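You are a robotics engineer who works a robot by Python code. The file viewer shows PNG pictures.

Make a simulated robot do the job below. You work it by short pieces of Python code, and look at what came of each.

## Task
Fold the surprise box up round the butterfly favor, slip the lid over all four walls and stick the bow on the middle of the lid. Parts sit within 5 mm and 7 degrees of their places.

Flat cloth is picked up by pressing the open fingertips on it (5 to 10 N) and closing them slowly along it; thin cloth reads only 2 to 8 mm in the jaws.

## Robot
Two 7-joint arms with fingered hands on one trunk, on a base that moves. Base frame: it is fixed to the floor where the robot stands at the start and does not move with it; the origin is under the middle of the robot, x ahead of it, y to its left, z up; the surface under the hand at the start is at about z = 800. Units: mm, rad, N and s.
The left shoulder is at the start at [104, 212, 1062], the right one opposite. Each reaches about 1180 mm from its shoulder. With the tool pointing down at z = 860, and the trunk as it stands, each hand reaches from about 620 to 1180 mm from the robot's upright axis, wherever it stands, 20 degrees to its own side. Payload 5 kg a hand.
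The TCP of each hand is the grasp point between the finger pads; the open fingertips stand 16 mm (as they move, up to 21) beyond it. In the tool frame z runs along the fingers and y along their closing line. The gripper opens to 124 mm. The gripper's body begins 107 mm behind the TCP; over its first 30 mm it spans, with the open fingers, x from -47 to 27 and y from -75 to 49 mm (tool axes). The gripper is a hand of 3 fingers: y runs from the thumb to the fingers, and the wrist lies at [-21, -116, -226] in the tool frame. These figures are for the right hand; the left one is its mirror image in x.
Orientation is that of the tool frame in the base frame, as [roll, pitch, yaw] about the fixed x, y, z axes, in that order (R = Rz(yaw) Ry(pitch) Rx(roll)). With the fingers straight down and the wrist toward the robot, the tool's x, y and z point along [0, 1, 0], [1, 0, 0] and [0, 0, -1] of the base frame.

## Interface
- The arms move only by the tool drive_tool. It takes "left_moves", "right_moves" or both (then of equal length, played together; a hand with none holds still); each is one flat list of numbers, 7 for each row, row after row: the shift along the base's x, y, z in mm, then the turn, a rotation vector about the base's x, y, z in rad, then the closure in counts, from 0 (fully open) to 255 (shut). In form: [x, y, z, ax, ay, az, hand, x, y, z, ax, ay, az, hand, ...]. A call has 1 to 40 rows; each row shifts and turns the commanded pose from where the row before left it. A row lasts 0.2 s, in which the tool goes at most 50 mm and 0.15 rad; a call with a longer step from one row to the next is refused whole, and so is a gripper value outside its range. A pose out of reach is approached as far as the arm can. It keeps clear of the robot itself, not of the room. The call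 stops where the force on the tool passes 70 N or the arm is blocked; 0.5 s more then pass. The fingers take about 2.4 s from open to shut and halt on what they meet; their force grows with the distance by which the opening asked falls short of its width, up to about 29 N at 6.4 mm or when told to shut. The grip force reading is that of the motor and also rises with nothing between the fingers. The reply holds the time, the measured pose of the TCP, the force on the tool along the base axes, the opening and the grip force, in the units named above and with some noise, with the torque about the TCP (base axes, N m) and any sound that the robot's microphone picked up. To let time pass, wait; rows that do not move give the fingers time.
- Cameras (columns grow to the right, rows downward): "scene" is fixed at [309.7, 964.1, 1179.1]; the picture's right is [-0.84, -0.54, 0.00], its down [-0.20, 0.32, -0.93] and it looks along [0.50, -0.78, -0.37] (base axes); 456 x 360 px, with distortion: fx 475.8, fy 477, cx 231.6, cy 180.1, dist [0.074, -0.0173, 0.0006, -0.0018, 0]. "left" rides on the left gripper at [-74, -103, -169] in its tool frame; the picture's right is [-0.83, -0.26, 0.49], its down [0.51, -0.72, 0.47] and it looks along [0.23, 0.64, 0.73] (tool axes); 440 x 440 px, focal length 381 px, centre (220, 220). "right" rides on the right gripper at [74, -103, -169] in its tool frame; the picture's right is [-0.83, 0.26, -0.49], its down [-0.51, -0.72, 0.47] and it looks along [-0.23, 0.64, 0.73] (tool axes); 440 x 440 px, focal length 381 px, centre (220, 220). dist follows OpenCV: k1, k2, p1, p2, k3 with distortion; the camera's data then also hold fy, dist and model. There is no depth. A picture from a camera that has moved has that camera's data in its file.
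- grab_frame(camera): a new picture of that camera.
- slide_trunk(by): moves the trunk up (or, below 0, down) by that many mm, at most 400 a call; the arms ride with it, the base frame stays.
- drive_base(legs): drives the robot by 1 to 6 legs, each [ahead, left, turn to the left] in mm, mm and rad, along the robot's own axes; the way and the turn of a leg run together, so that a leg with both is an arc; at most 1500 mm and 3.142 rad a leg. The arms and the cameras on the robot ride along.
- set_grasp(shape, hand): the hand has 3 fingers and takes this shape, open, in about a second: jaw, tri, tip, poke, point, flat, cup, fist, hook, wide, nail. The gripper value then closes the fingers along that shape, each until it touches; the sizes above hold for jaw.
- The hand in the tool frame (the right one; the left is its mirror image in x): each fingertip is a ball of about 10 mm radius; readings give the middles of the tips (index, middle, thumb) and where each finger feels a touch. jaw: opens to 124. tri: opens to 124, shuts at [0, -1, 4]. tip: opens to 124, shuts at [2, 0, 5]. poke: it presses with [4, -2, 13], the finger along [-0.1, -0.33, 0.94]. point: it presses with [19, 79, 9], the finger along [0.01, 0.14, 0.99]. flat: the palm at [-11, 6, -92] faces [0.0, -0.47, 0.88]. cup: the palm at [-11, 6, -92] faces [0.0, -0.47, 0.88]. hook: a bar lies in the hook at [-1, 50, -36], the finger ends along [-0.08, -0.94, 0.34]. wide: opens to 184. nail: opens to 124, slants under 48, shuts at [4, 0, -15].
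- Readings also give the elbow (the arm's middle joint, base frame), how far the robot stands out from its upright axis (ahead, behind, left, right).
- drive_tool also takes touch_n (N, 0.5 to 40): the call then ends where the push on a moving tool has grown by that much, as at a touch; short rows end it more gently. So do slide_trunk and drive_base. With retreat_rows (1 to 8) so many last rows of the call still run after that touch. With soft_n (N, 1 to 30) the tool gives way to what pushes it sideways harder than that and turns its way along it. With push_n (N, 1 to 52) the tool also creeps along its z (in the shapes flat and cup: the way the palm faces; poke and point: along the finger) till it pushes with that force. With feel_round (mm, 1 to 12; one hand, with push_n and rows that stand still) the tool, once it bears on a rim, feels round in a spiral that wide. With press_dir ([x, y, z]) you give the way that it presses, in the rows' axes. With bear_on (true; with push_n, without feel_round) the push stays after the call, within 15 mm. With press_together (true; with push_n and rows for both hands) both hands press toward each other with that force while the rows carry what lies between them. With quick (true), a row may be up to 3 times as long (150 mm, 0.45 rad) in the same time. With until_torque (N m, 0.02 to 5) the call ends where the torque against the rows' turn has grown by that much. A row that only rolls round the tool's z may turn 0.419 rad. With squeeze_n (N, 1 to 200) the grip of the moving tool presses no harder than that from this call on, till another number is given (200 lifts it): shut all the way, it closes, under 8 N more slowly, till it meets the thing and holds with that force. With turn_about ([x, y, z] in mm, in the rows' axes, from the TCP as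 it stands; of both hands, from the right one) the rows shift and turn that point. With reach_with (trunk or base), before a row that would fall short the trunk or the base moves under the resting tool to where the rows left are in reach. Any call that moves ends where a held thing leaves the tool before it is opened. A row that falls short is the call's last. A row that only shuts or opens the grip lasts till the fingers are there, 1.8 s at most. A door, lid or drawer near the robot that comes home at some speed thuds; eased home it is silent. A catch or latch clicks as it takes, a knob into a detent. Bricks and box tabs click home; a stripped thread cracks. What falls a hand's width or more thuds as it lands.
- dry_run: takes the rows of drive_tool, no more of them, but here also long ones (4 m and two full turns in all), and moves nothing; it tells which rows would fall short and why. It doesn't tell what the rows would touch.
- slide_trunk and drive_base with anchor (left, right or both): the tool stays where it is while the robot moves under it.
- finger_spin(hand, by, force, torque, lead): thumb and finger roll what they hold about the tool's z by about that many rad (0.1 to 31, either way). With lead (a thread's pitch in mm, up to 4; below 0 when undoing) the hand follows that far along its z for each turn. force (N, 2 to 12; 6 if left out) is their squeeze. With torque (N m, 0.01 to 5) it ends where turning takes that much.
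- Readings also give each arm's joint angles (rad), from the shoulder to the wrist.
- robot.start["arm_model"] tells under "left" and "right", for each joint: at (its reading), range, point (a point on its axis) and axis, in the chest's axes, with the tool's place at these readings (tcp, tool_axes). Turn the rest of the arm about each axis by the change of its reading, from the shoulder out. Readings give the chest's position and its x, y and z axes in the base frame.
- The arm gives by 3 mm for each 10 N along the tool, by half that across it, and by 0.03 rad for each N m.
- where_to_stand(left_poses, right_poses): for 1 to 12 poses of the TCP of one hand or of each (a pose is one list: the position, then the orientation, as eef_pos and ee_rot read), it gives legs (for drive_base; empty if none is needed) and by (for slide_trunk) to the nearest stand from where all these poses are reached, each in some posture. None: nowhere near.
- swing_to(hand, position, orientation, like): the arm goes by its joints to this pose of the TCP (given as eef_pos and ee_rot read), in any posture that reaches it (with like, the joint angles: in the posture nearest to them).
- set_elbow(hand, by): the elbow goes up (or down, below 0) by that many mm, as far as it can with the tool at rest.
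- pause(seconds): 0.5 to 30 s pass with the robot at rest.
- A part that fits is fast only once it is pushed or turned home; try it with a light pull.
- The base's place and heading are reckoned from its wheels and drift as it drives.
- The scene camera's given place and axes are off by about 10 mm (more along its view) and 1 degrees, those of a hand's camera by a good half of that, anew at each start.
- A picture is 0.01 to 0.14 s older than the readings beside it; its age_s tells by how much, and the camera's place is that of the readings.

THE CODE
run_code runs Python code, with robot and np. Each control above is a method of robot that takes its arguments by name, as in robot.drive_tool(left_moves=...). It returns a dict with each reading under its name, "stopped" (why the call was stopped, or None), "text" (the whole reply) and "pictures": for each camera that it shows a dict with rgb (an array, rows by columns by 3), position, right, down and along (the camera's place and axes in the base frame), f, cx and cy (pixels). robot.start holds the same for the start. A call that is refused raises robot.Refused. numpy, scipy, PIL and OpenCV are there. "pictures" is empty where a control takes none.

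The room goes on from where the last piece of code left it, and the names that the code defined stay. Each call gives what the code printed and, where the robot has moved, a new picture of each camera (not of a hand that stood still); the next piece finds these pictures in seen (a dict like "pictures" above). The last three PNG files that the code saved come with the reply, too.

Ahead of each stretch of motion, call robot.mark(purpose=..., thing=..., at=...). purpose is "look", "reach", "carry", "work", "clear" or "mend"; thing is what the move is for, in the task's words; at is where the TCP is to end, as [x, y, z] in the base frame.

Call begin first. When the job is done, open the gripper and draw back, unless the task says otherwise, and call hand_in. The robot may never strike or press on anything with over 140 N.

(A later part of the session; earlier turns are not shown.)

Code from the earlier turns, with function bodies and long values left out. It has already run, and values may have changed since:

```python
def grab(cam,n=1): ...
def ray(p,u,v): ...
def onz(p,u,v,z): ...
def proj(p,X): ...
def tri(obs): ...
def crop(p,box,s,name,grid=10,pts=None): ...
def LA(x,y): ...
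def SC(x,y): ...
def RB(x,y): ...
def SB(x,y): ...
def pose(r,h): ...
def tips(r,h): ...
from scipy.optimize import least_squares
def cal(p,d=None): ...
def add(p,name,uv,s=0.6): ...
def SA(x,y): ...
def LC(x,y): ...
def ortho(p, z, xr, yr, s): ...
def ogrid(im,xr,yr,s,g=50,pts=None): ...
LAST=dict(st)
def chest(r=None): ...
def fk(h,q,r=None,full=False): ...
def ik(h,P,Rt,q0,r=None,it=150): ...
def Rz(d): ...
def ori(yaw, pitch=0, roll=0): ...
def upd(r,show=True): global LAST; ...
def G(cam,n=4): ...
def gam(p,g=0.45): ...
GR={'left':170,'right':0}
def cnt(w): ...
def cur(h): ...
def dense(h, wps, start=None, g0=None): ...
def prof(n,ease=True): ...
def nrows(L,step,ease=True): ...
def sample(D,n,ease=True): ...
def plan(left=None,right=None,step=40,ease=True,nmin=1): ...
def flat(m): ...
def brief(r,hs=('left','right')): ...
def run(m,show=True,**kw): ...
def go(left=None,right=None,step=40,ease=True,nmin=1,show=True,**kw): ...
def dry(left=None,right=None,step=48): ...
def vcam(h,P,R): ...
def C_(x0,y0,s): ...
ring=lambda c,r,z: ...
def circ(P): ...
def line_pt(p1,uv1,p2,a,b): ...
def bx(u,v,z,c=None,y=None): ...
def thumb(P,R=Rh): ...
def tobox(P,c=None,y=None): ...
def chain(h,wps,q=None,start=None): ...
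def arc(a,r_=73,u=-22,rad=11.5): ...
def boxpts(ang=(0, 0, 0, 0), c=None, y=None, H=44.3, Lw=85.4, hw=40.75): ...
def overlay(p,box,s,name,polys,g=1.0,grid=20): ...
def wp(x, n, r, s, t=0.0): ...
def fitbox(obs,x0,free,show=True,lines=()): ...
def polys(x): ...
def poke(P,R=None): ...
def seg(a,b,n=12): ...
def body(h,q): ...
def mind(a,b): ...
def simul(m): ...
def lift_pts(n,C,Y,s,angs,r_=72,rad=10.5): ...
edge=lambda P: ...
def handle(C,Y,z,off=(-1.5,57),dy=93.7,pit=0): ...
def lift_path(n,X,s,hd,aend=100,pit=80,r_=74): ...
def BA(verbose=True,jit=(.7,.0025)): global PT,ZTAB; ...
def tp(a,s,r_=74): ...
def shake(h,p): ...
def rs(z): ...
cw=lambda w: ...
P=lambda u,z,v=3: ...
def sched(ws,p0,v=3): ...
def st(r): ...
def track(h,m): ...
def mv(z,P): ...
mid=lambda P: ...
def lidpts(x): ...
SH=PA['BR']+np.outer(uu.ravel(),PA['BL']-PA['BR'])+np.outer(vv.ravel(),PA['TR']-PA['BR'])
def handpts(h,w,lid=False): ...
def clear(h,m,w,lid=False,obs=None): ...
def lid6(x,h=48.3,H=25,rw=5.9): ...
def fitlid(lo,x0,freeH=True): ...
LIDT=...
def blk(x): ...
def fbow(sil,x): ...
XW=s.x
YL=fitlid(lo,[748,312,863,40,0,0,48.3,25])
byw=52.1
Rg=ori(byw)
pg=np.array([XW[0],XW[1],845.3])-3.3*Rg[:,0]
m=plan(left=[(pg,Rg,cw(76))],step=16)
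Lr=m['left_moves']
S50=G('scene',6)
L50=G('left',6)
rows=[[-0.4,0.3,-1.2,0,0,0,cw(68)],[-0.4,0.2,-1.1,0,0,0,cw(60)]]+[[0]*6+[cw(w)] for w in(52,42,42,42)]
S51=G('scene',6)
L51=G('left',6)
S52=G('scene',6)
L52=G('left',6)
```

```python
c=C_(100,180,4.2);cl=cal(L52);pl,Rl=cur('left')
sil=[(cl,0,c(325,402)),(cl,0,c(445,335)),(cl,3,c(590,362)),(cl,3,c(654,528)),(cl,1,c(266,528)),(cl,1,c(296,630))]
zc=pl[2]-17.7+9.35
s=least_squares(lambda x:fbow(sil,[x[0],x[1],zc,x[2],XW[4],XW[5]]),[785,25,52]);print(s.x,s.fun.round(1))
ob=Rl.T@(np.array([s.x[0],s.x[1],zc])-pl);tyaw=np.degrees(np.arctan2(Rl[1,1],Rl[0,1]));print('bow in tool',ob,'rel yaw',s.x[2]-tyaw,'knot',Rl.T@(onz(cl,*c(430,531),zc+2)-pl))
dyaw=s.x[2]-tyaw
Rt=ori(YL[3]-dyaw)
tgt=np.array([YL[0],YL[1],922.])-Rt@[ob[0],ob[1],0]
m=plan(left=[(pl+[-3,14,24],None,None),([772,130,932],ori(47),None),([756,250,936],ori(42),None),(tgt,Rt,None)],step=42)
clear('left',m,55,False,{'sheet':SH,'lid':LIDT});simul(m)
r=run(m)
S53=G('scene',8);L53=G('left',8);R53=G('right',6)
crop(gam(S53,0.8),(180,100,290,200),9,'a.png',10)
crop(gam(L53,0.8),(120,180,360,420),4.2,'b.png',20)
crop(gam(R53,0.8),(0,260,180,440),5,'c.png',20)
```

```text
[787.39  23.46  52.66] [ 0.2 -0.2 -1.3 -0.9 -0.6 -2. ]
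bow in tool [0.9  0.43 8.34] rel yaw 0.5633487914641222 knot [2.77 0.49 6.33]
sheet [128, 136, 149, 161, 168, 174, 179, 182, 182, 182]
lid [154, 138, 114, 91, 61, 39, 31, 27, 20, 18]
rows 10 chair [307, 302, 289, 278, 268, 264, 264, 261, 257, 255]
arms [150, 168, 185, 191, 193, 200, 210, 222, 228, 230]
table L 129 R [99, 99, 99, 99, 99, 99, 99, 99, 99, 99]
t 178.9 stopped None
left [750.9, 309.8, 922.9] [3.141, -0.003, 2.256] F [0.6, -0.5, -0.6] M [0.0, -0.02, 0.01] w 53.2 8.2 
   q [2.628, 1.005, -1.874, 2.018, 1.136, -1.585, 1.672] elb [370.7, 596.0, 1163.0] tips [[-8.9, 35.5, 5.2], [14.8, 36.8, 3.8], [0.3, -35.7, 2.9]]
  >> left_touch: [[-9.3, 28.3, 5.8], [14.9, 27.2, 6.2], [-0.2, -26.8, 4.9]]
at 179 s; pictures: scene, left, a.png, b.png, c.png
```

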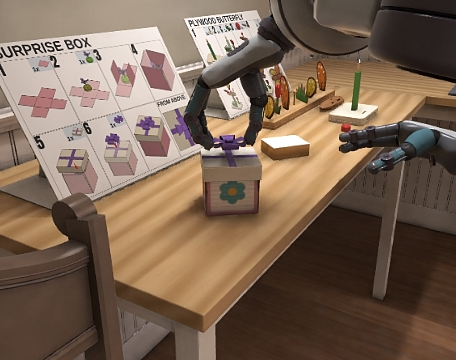

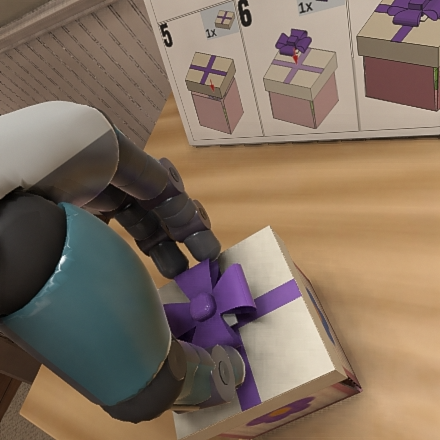

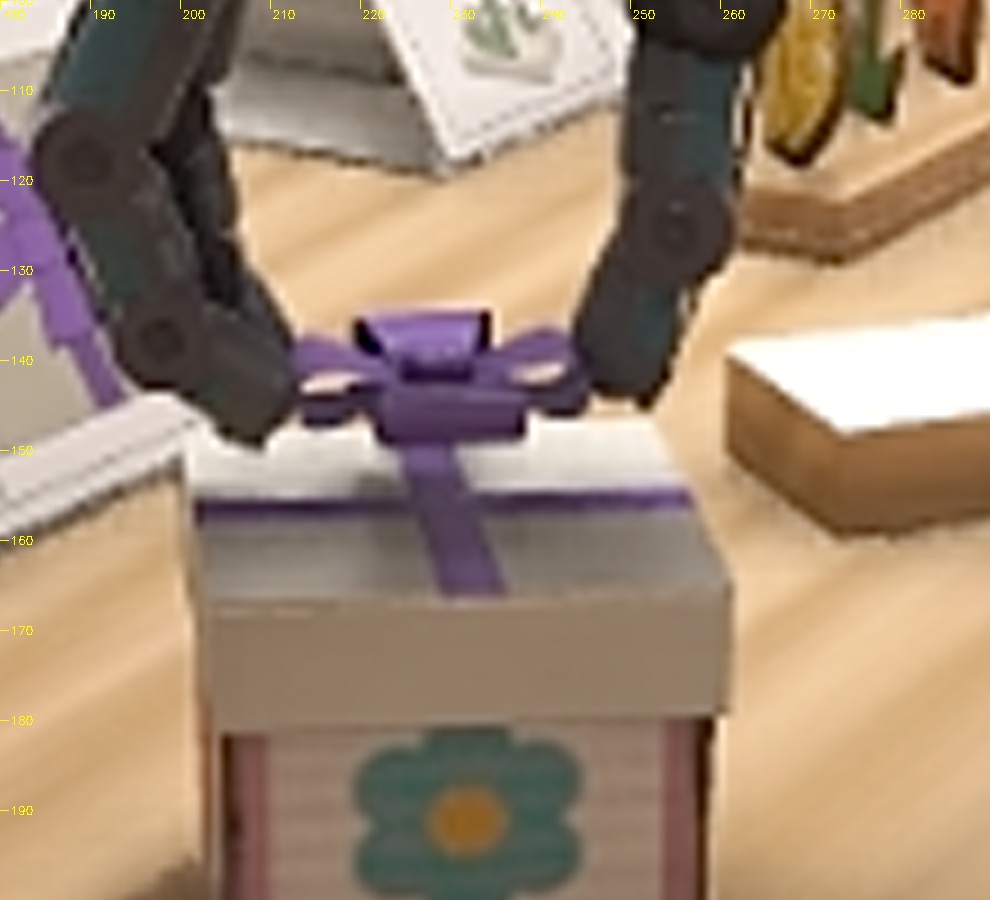

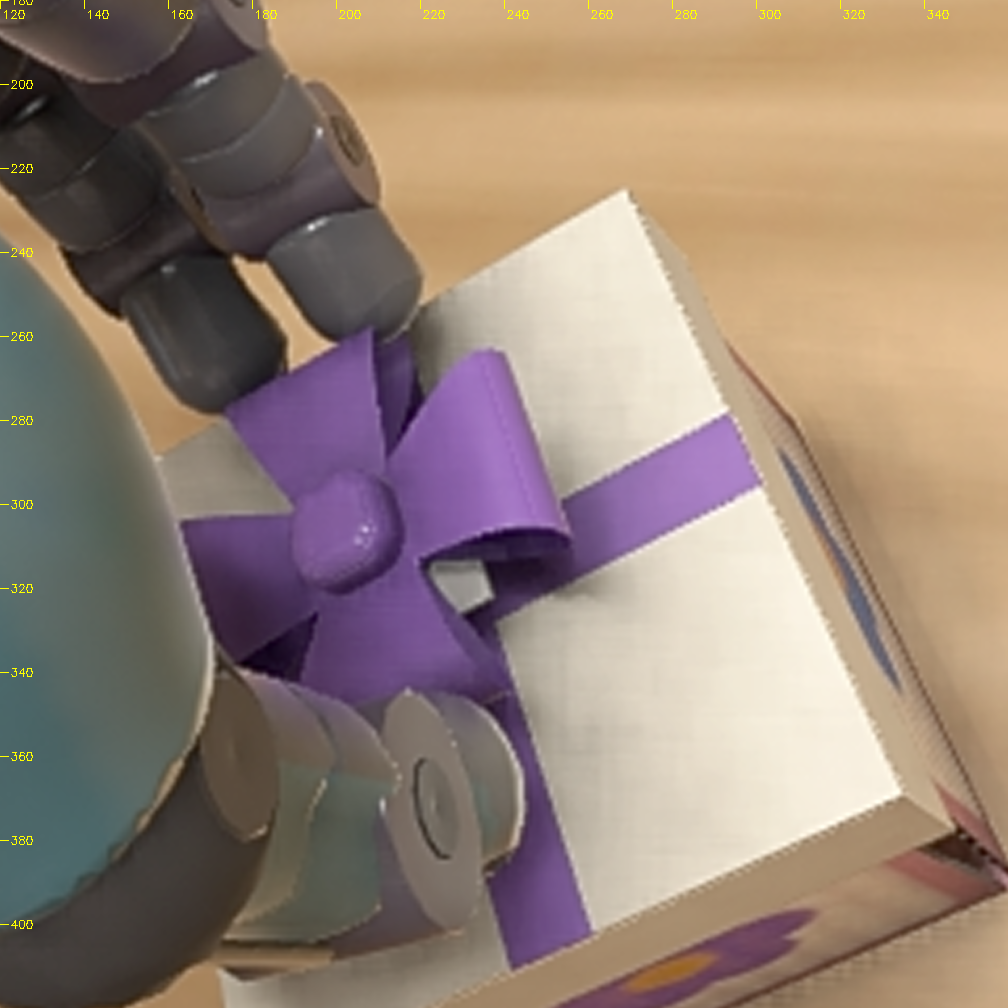

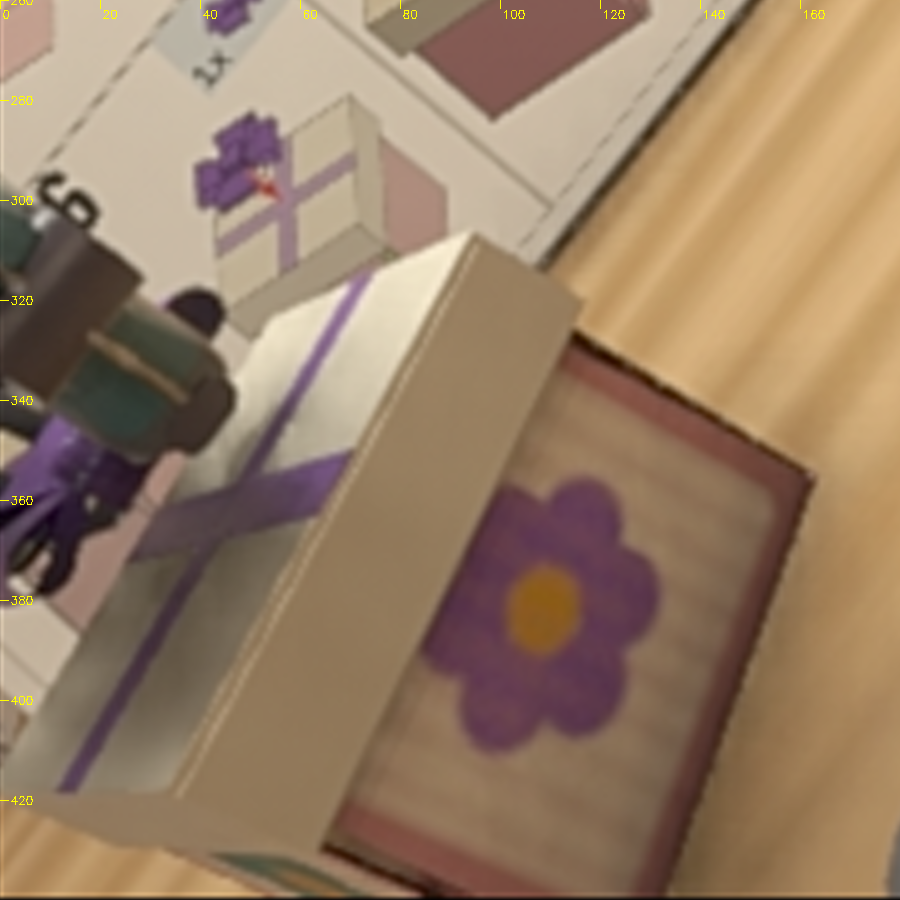

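```python
c=C_(120,180,4.2);c9=C_(180,100,9);c5=C_(0,260,5);cl=cal(L53);cs=cal(S53);pl,Rl=cur('left')
lo=[(L53,'FR',c(627,189)),(L53,'NR',c(900,793)),(L53,'NRb',c(957,828)),(L53,'r1',c(727,413)),(L53,'r2',c(761,485)),(L53,'n1',c(511,969)),(L53,'n2',c(593,930)),(L53,'c3',c(496,622)),
(S53,'FL',c9(204,600)),(S53,'NL',c9(734,585)),(S53,'FLb',c9(214,737)),(S53,'NLb',c9(727,712)),(S53,'NR',c9(650,420)),
(R53,'NR',c5(474,232)),(R53,'NRb',c5(583,300)),(R53,'NL',c5(174,797)),(R53,'FR',c5(267,325))]
Y1=fitlid(lo,YL);Y2=fitlid(lo[:13],YL);Y3=fitlid(lo[:8],YL)
K,e=tri([(cl,*c(347,531)),(cs,*c9(436,364))]);print('knot',K,e,Rl.T@(K-pl))
sil=[(cl,0,c(240,401)),(cl,0,c(362,333)),(cl,3,c(507,363)),(cl,3,c(569,528)),(cl,1,c(182,528)),(cl,1,c(212,630)),(cs,1,c9(385,446)),(cs,1,c9(520,440)),(cs,3,c9(360,314)),(cs,3,c9(486,310))]
s=least_squares(lambda x:fbow([o for i,o in enumerate(sil) if i not in(4,5)],[x[0],x[1],x[2],x[3],XW[4],XW[5]]),[749,311,914,40]);print(s.x,s.fun.round(1),Rl.T@(s.x[:3]-pl));BW=s.x
for Y in(Y1,Y2,Y3):
    ctr=lid6(Y,Y[6],Y[7]);ctr=(ctr['FL']+ctr['NR'])/2
    print('lid top centre',ctr,'knot off',Rz(-Y[3])@(K-ctr),'loops off',Rz(-Y[3])@(BW[:3]-ctr),BW[3]-Y[3])
```

```text
lid [748.2  312.52 863.26  39.53  -0.05  -0.69  47.96  25.46] [-0.2  0.1  0.7 -0.2  0.1 -0.   0.4 -0.   0.2  0.1  1.  -0.2  0.6  0.4
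  0.4  0.1  0.5  0.8 -0.2  0.6 -0.4 -0.   0.   0.7  0.2 -0.2 -2.6  1.
 -1.6  1.1 -3.   0.2 -0.5 -0.1 -0.3  0.2]
lid [748.   312.63 863.75  39.47   0.31  -0.46  47.97  25.49] [-0.3  0.1  0.3 -0.2 -0.3  0.3  0.2 -0.1  0.   0.1  0.1 -0.3 -0.1  0.3
 -0.1 -0.1  0.4  0.4 -0.2  0.  -0.4 -0.3  0.1  0.2  0.2 -0.4 -0.3  0.2]
lid [748.27 312.79 862.98  39.34  -0.47  -0.24  48.16  25.13] [-0.1  0.  -0.  -0.1 -0.2  0.1  0.2 -0.1 -0.1 -0.   0.2 -0.2 -0.2  0.4
  0.1 -0.  -0.1  0.1]
knot [749.33 312.59 917.35] [0.0, 0.0] [3.14 0.55 5.56]
[749.61 312.73 914.94  39.69] [ 0.2 -0.2 -0.1  0.2  0.3  0.3  0.3  0.2] [3.06 0.85 7.97]
lid top centre [747.95 312.34 888.72] knot off [ 1.23 -0.68 28.64] loops off [ 1.53 -0.75 26.23] 0.15849859352748297
lid top centre [747.93 312.4  889.23] knot off [ 1.21 -0.74 28.12] loops off [ 1.51 -0.81 25.71] 0.21100733439119068
lid top centre [748.06 312.88 888.11] knot off [ 0.8  -1.03 29.24] loops off [ 1.11 -1.1  26.83] 0.34172900407772033
at 179 s; pictures: none, as the robot has not moved
```

```python
corr=Rz(Y2[3])@np.array([-1.3,0.8,0]);g=GR['left']
rows=[list(corr/2+[0,0,-4])+[0,0,0,g]]*2+[[0,0,-4,0,0,0,g]]+[[0,0,-3,0,0,0,g]]*3
r=run({'left_moves':np.array(rows)},touch_n=2.5)
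robot.mark(purpose='work',thing='bow',at=list(map(float,cur('left')[0]+[0,0,-1])))
r=run({'left_moves':np.array([[0]*6+[g]]*7)},push_n=9)
print([l for l in r['text'].split('\n') if 'force' in l or 'sound' in l or 'click' in l])
S54=G('scene',8);L54=G('left',8);R54=G('right',6)
crop(gam(S54,0.8),(180,100,290,200),9,'a.png',10)
crop(gam(L54,0.8),(120,180,360,420),4.2,'b.png',20)
crop(gam(R54,0.8),(0,260,180,440),5,'c.png',20)
```

```text
t 180.9 stopped stopped in row 6 (left hand): the force on the tool changed by as much as was asked; the commanded pose now lies on the row's line, as far along as the tool got
left [747.1, 309.8, 903.4] [3.141, -0.003, 2.256] F [0.3, 0.0, 1.0] M [0.01, -0.02, 0.0] w 53.2 8.0 
   q [2.601, 1.014, -1.876, 2.033, 1.11, -1.574, 1.689] elb [370.7, 601.8, 1154.5] tips [[-8.9, 35.5, 5.2], [14.8, 36.8, 3.8], [0.3, -35.7, 2.9]]
  >> left_touch: [[-9.5, 27.9, 6.0], [14.8, 28.0, 6.2], [-0.8, -27.3, 5.9]]
  >> stopped in row 6 (left hand): the force on the tool changed by as much as was asked; the commanded pose now lies on the row's line, as far along as the tool got
t 182.6 stopped None
left [747.4, 309.5, 902.9] [3.137, 0.002, 2.257] F [-0.22, 0.15, 7.35] M [-0.12, 0.02, -0.02] w 52.8 7.9 
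   q [2.595, 1.018, -1.873, 2.033, 1.107, -1.571, 1.689] elb [371.7, 600.4, 1150.7] tips [[-7.9, 36.0, 4.4], [15.8, 35.5, 4.1], [0.3, -35.7, 2.9]]
  >> left_touch: [[-9.8, 30.6, 10.4], [15.1, 27.5, 4.5], [-2.1, -34.0, 9.9]]
['left_wrist_force: [0.9, -0.7, 9.5]', 'left_mean force: [-0.22, 0.15, 7.35]', 'left_gripper_force: 7.9', 'right_wrist_force: [-0.5, 0.3, 0.2]', 'right_mean force: [-0.08, -0.12, 0.0]', 'right_gripper_force: 0.0']
at 183 s; pictures: scene, left, a.png, b.png, c.png
```

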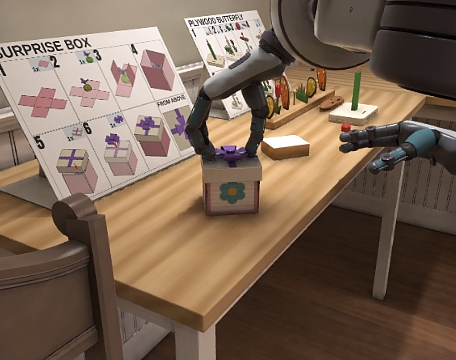

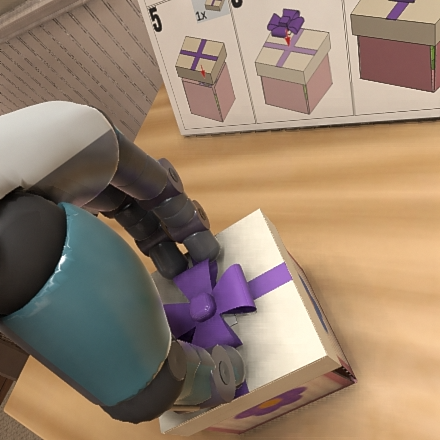

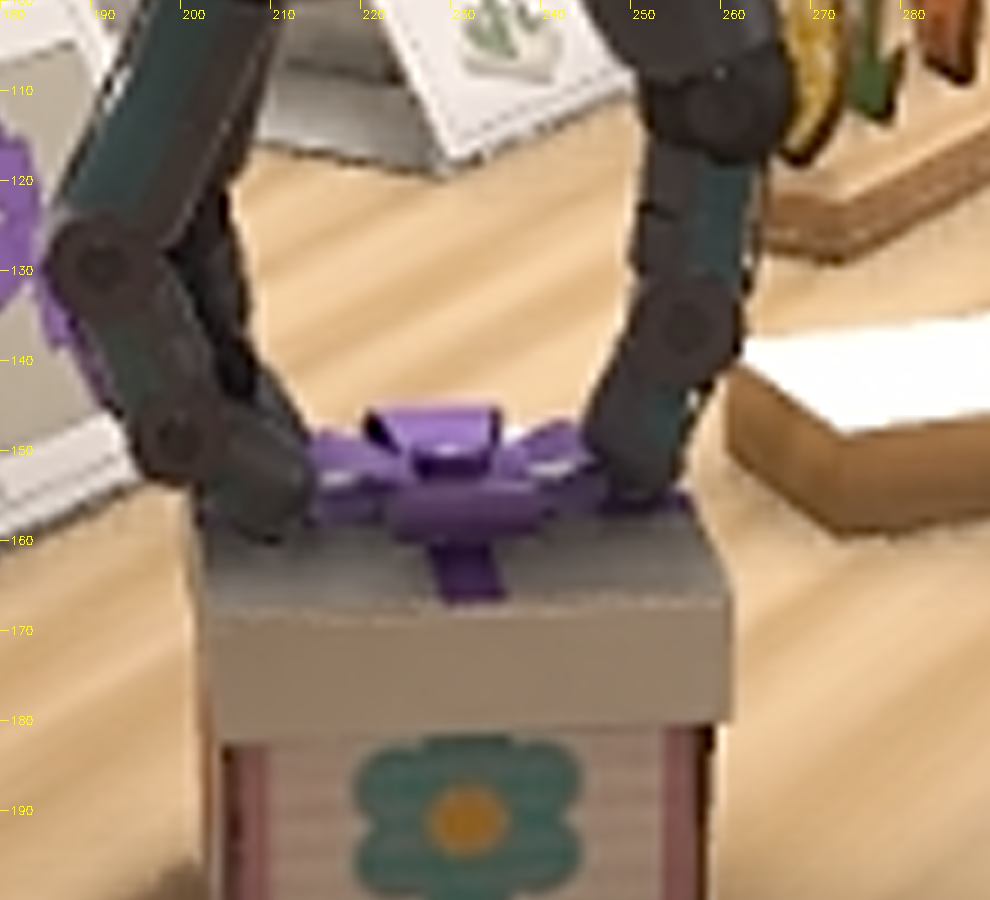

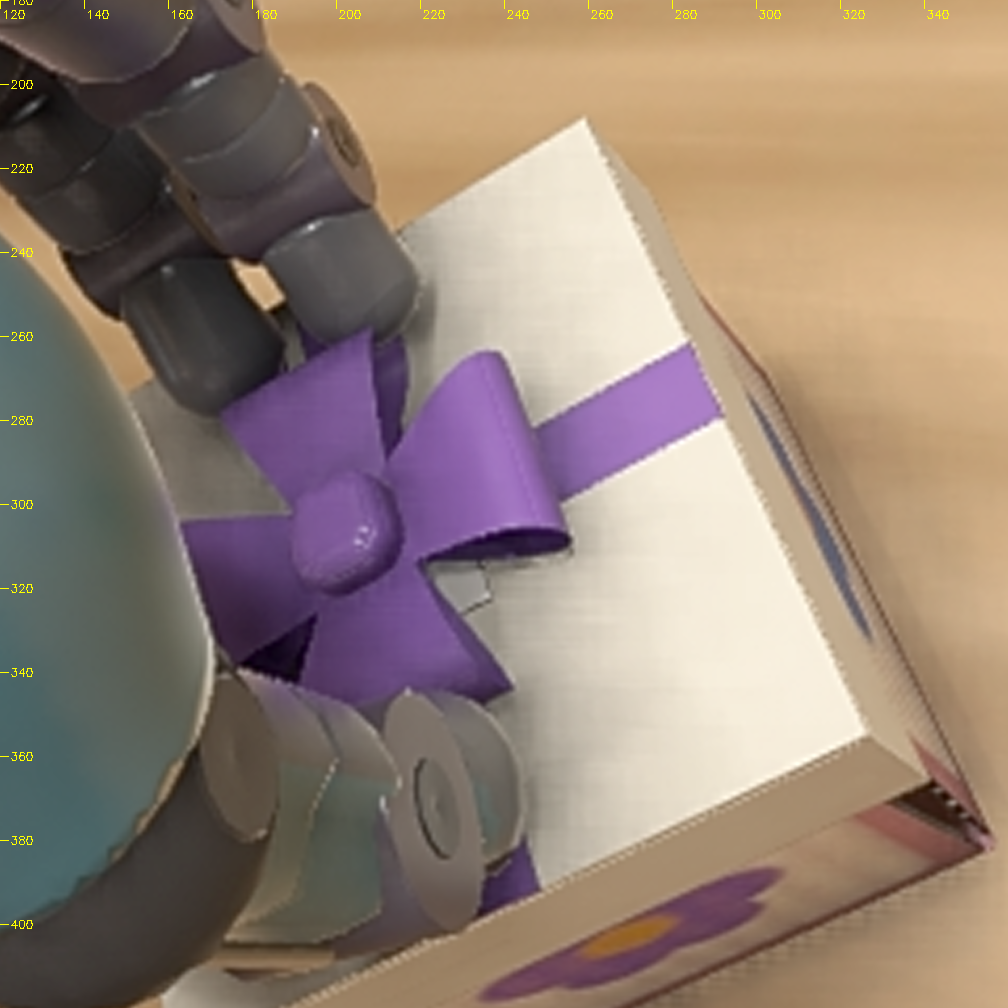

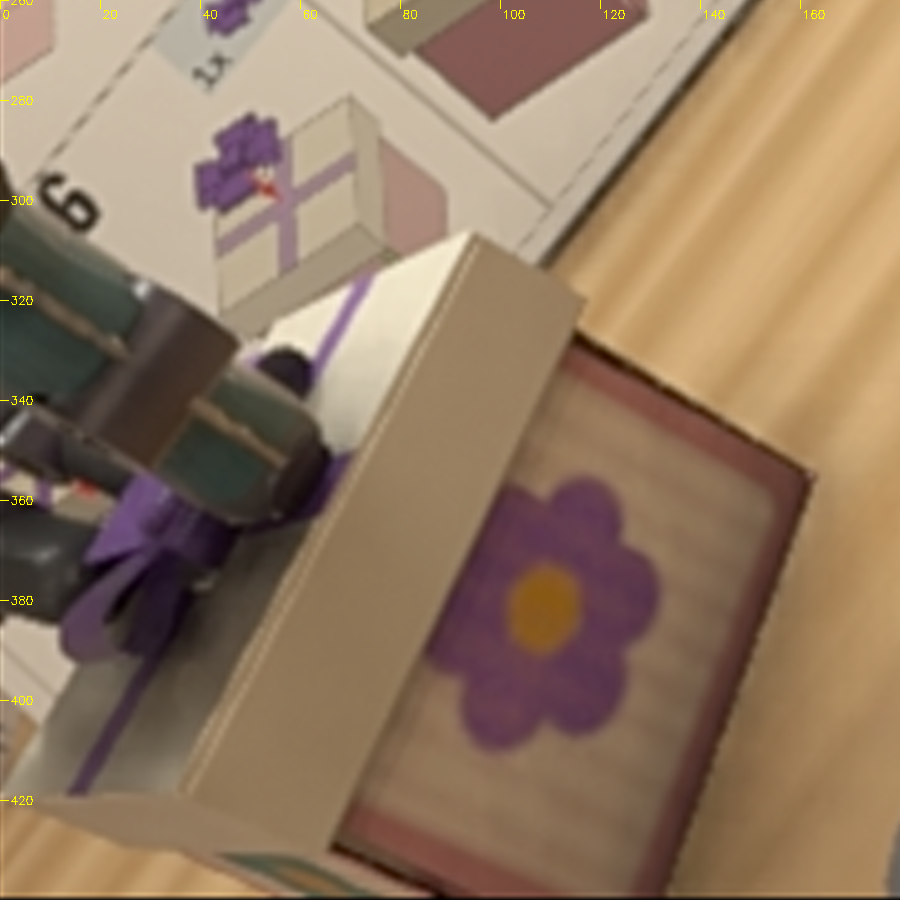

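```python
cl=cal(L54);cs=cal(S54);pl,Rl=cur('left')
lo=[(L54,'FR',c(585,117)),(L54,'NR',c(866,734)),(L54,'NRb',c(931,777)),(L54,'r1',c(690,341)),(L54,'r2',c(725,417)),(L54,'n2',c(541,892)),
(S54,'FL',c9(210,611)),(S54,'NL',c9(736,590)),(S54,'FLb',c9(222,745)),(S54,'NLb',c9(733,720))]
Y4=fitlid(lo,Y2);q=lid6(Y4,Y4[6],Y4[7]);ctr=(q['FL']+q['NR'])/2
K,e=tri([(cl,*c(347,531)),(cs,*c9(452,458))]);print('knot',K,e,'off',Rz(-Y4[3])@(K-ctr),ctr)
th=np.array([0.2,-43.0,0])
over=np.array([K[0],K[1],923.])-Rl@th;over[2]=923
robot.mark(purpose='reach',thing='bow',at=list(map(float,over+[0,0,-6])))
ml=plan(left=[(pl+[0,0,12],None,None),(pl+(over-pl)*[.3,.3,0]+[0,0,22],None,None),(over,None,None)],step=16)['left_moves'];ml[:,6]=cw(66)
ml=np.r_[[[0,0,0,0,0,0,cw(60)],[0,0,1,0,0,0,cw(66)]],ml];print(ml.round(1))
r=run({'left_moves':ml})
print(tips(LAST,'left')[2]-K)
S55=G('scene',8);L55=G('left',8);R55=G('right',6)
crop(gam(S55,0.8),(170,100,280,200),9,'a.png',10)
crop(gam(L55,0.8),(120,200,360,440),4.2,'b.png',20)
crop(gam(R55,0.8),(0,260,180,440),5,'c.png',20)
```

```text
lid [748.8  309.66 862.47  39.58  -0.89  -0.07  48.12  25.17] [ 0.1 -0.1  0.4  0.1  0.2  0.5 -0.3  0.3 -0.6 -0.2  0.1 -0.6  0.3  0.4
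  0.1  0.2 -0.6 -0.4  0.  -0.3 -0.2  0.1]
knot [747.09 310.78 898.46] [0.1, 0.1] off [-0.58  1.56 10.82] [748.52 309.94 887.64]
[[  0.    0.    0.    0.    0.    0.  171.8]
 [  0.    0.    1.    0.    0.    0.  163.5]
 [  0.    0.    4.    0.    0.    0.  163.5]
 [  1.1   0.9  11.5   0.    0.    0.  163.5]
 [ 10.4   8.9   6.5   0.    0.    0.  163.5]
 [ 12.   10.3  -0.4   0.    0.    0.  163.5]
 [  7.2   6.1  -1.    0.    0.    0.  163.5]
 [  2.4   2.   -0.5   0.    0.    0.  163.5]]
t 185.9 stopped None
left [780.5, 340.8, 918.9] [3.138, -0.005, 2.255] F [-0.4, 0.6, 2.7] M [-0.07, 0.01, 0.0] w 66.8 0.1 
   q [2.594, 1.016, -1.859, 1.929, 1.112, -1.543, 1.588] elb [370.9, 601.9, 1153.8] tips [[-8.7, 43.0, 4.9], [15.7, 43.6, 4.4], [-0.7, -45.1, 2.9]]
  >> left_touch: [-, -, [-2.5, -50.6, 15.0]]
[-1.09  1.   17.37]
at 186 s; pictures: scene, left, a.png, b.png, c.png
```

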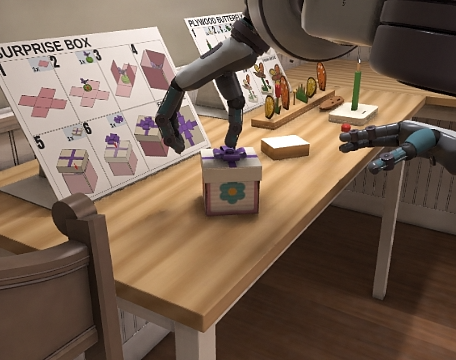

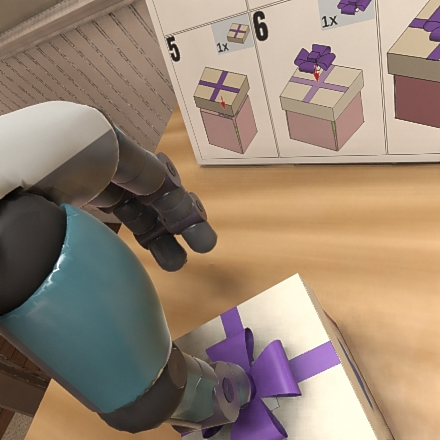

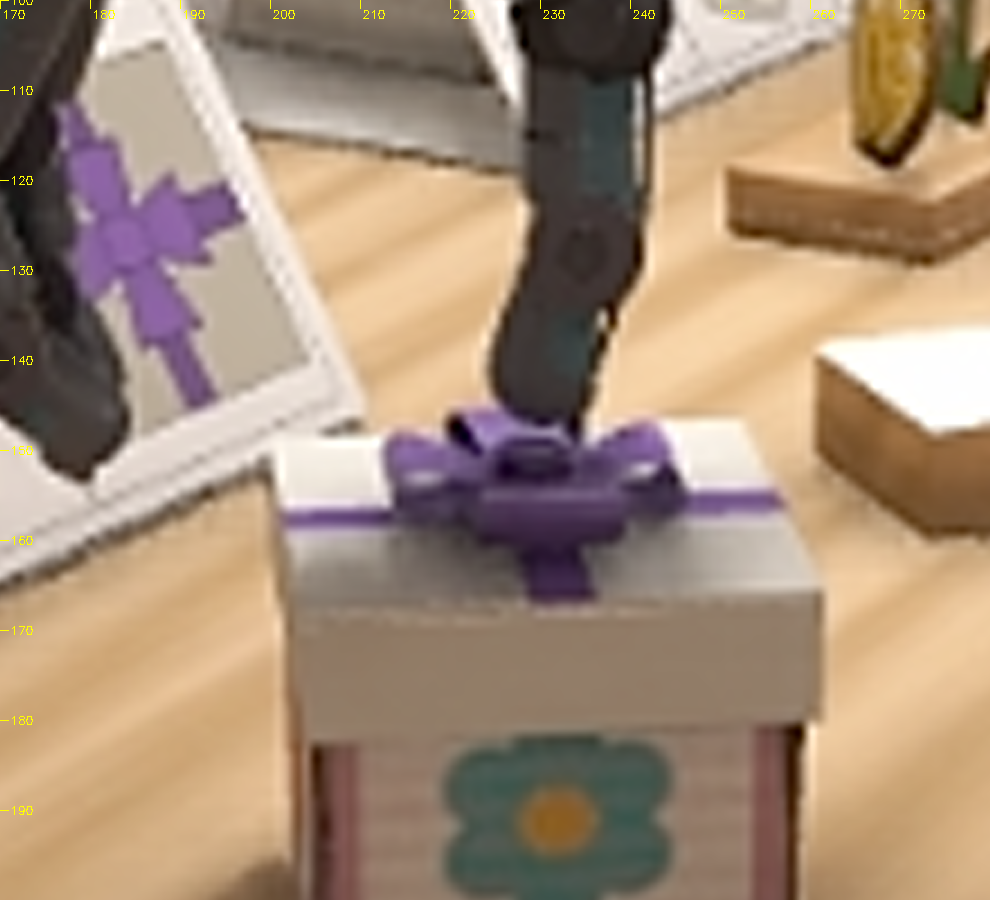

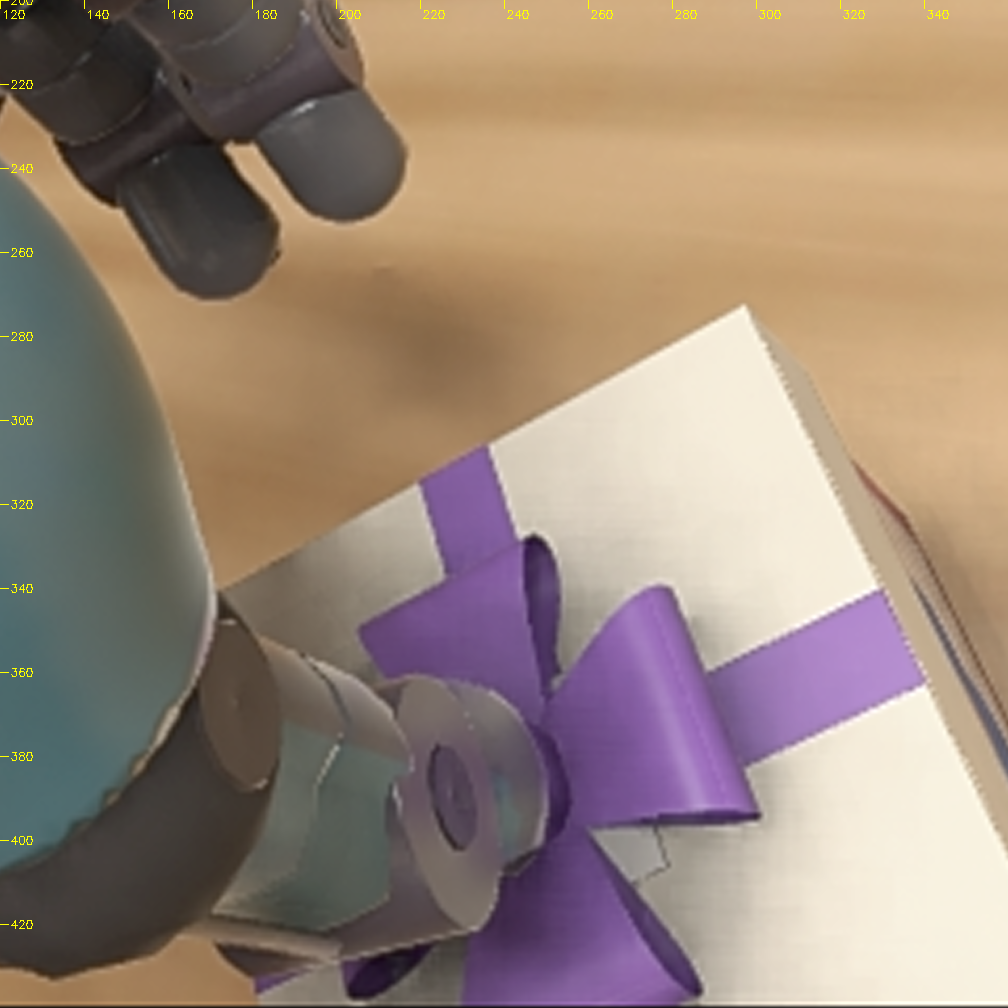

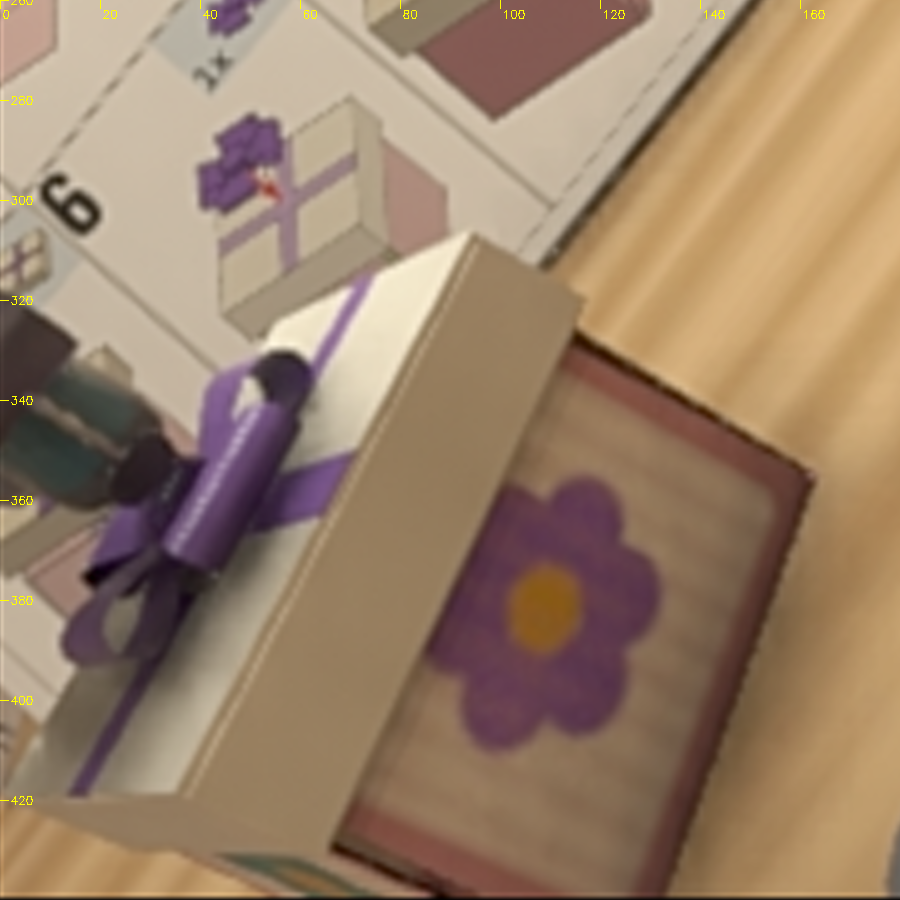

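```python
c2=C_(120,200,4.2);c92=C_(170,100,9);cl=cal(L55);cs=cal(S55)
lo=[(L55,'FR',c2(746,304)),(L55,'r1',c2(881,589)),(L55,'r2',c2(927,684)),(L55,'f1',c2(418,482)),(L55,'f2',c2(486,444)),
(S55,'FL',c92(298,611)),(S55,'NL',c92(825,590)),(S55,'FLb',c92(310,745)),(S55,'NLb',c92(822,720)),(S55,'NR',c92(742,420)),(S55,'FR',c92(272,436))]
Y5=fitlid(lo,Y4);q=lid6(Y5,Y5[6],Y5[7]);ctr=(q['FL']+q['NR'])/2
sil=[(cl,0,c2(370,622)),(cl,0,c2(515,543)),(cl,3,c2(672,596)),(cl,3,c2(757,808)),(cs,1,c92(490,546)),(cs,1,c92(618,541)),(cs,3,c92(462,412)),(cs,0,c92(386,462)),(cs,2,c92(688,485))]
s=least_squares(lambda x:fbow(sil,[x[0],x[1],x[2],x[3],XW[4],XW[5]]),[747,311,897,40]);off=Rz(-Y5[3])@(s.x[:3]-ctr);print(s.x,s.fun.round(1),'off',off,'yaw',s.x[3]-Y5[3])
if np.hypot(*off[:2])<3:
    robot.mark(purpose='work',thing='bow',at=list(map(float,cur('left')[0]+[0,0,-1])))
    r=run({'left_moves':np.array([[0]*6+[GR['left']]]*10)},push_n=11)
    print(r['text'])
    S56=G('scene',8);L56=G('left',8);R56=G('right',6)
    crop(gam(S56,0.8),(170,100,280,200),9,'a.png',10)
    crop(gam(R56,0.8),(0,260,180,440),5,'c.png',20)
```

```text
lid [747.55 311.59 862.15  39.63   0.21  -0.15  48.05  25.63] [-0.2  0.   0.  -0.  -0.1 -0.1  0.1 -0.3  0.2 -0.   0.5  0.2  0.3  0.
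 -0.4 -0.2  0.2 -0.1  0.4  0.1  0.2  0.3 -0.2  0.3]
[746.86 313.28 895.68  40.43] [-0.   0.1 -0.   0.   0.1  0.2  0.3 -0.1  0. ] off [0.61 1.83 7.9 ] yaw 0.8031192115031089
t 188.3 stopped None
left [780.1, 338.4, 917.3] [-3.135, 0.0, 2.255] F [0.05, 0.47, 9.67] M [-0.33, 0.43, -0.02] w 66.0 0.1 
   q [2.59, 1.016, -1.852, 1.923, 1.122, -1.538, 1.583] elb [371.2, 601.5, 1152.0] tips [[-8.7, 43.0, 4.9], [15.7, 43.6, 4.4], [-0.3, -43.7, 2.5]]
  >> left_touch: [-, -, [-5.6, -48.7, 15.7]]
time_s: 188.3
left_eef_pos: [780.1, 338.4, 917.3]
left_ee_rot: [-3.135, 0.0, 2.255]
left_wrist_force: [-0.8, 0.9, 10.0]
left_mean force: [0.05, 0.47, 9.67]
left_moment: [-0.33, 0.43, -0.02]
left_gripper_width: 66.0
left_gripper_force: 0.1
left_shape: wide
left_fingertips: [[-8.7, 43.0, 4.9], [15.7, 43.6, 4.4], [-0.3, -43.7, 2.5]]
left_touch: [-, -, [-5.6, -48.7, 15.7]]
left_joint angles: [2.59, 1.016, -1.852, 1.923, 1.122, -1.538, 1.583]
left_elbow: [371.2, 601.5, 1152.0]
right_eef_pos: [575.3, 140.4, 877.6]
right_ee_rot: [3.14, -1.359, 0.69]
right_wrist_force: [-0.5, -0.2, -0.5]
right_mean force: [0.19, 0.07, 0.18]
right_moment: [0.03, -0.03, -0.02]
right_gripper_width: 124.6
right_gripper_force: 0.1
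right_shape: wide
right_fingertips: [[9.0, 69.4, 4.4], [-16.2, 71.2, 3.4], [0.2, -73.0, 2.0]]
right_joint angles: [1.19, 0.216, -1.257, 2.391, -0.752, -1.758, 2.384]
right_elbow: [352.6, -280.5, 658.3]
left joints allow a turn about the tool's z of: [4.189, -1.745]
trunk travel left (down, up): [-249.0, 315.0]
robot x, y, heading: [-4.3, 3.3, 0.001]
stands out: [850.0, 301.0, 688.0, 374.0]
chest position: [88.1, -0.5, 1073.2]
chest axes: [[0.7946, 0.0002, -0.6071], [0.0, 1.0, 0.0003], [0.6071, -0.0002, 0.7946]]
at 188 s; pictures: scene, a.png, c.png
```

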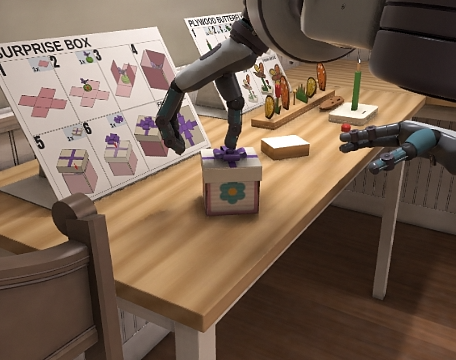

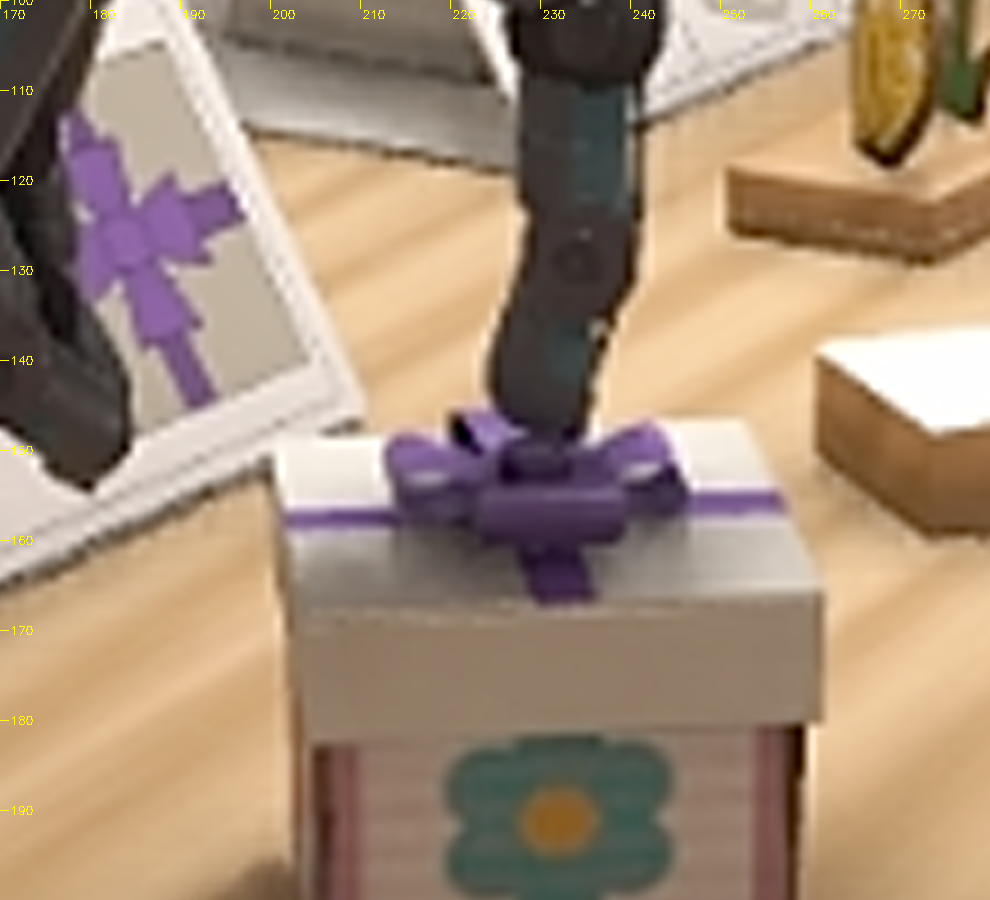

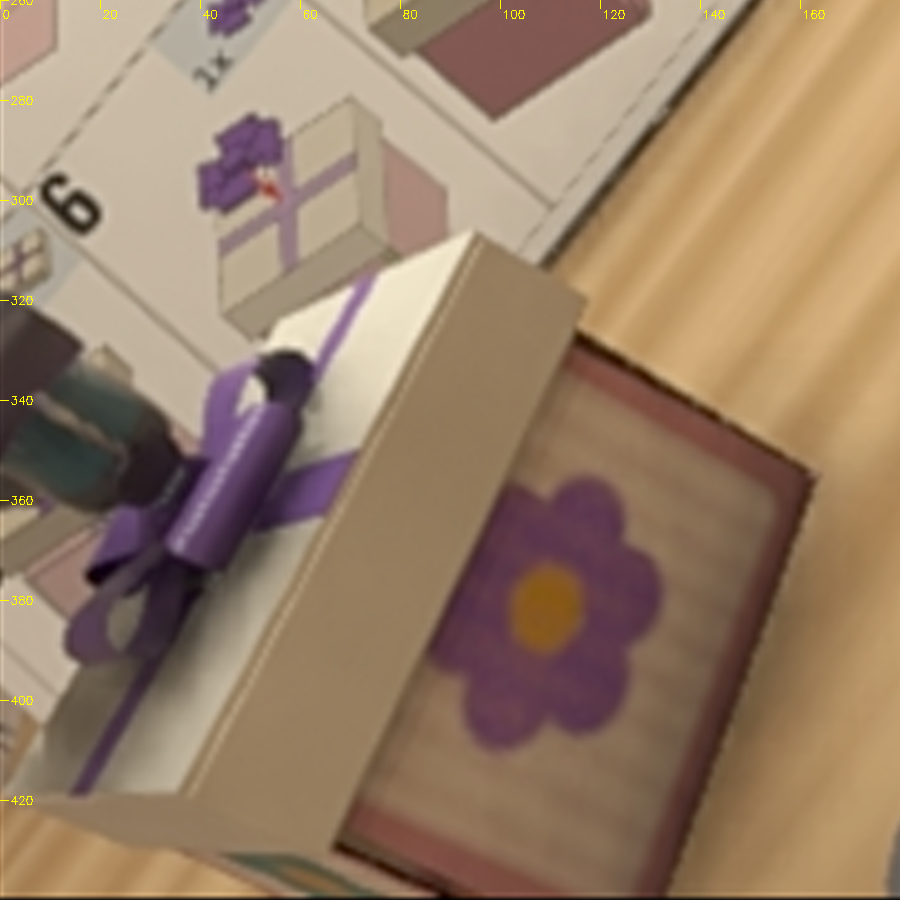

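```python
pl,Rl=cur('left')
end=np.array([690,300,1030.])
m=plan(left=[(pl+[0,0,35],None,cw(80)),(end,None,cw(124))],step=36)
clear('left',m,124,False,{'sheet':SH});simul(m);t=robot.dry_run(**flat(m))['text'];print(t)
if t.startswith('every'):
    robot.mark(purpose='clear',thing='bow',at=list(map(float,end)))
    r=run(m);print([l for l in r['text'].split('\n') if 'sound' in l or 'touch' in l])
    S57=G('scene',8);L57=G('left',8);R57=G('right',8)
    crop(gam(S57,0.8),(180,120,290,230),9,'a.png',10)
    crop(gam(L57,0.8),(160,180,400,420),4.2,'b.png',20)
    crop(gam(R57,0.8),(0,260,180,440),5,'c.png',20)
```

```text
sheet [137, 143, 160, 187, 220, 248, 263]
rows 7 chair [240, 250, 266, 282, 297, 306, 308]
arms [256, 264, 270, 268, 262, 256, 253]
table L 179 R [100, 100, 100, 100, 100, 100, 100]
every row is in reach
left fingertips at the last pose, as now bent (base frame): [[730.0, 322.0, 1019.0], [715.0, 340.0, 1019.0], [657.0, 273.0, 1021.0]]
t 190.4 stopped None
left [691.0, 301.8, 1025.2] [3.139, -0.004, 2.264] F [0.0, 1.2, 0.7] M [-0.01, 0.04, 0.02] w 120.9 0.0 
   q [2.733, 1.044, -1.74, 2.1, 1.279, -1.766, 1.642] elb [343.2, 607.4, 1189.7] tips [[-9.0, 69.1, 3.6], [15.6, 70.3, 5.2], [0.4, -71.9, 2.2]]
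[]
at 190 s; pictures: scene, left, a.png, b.png, c.png
```

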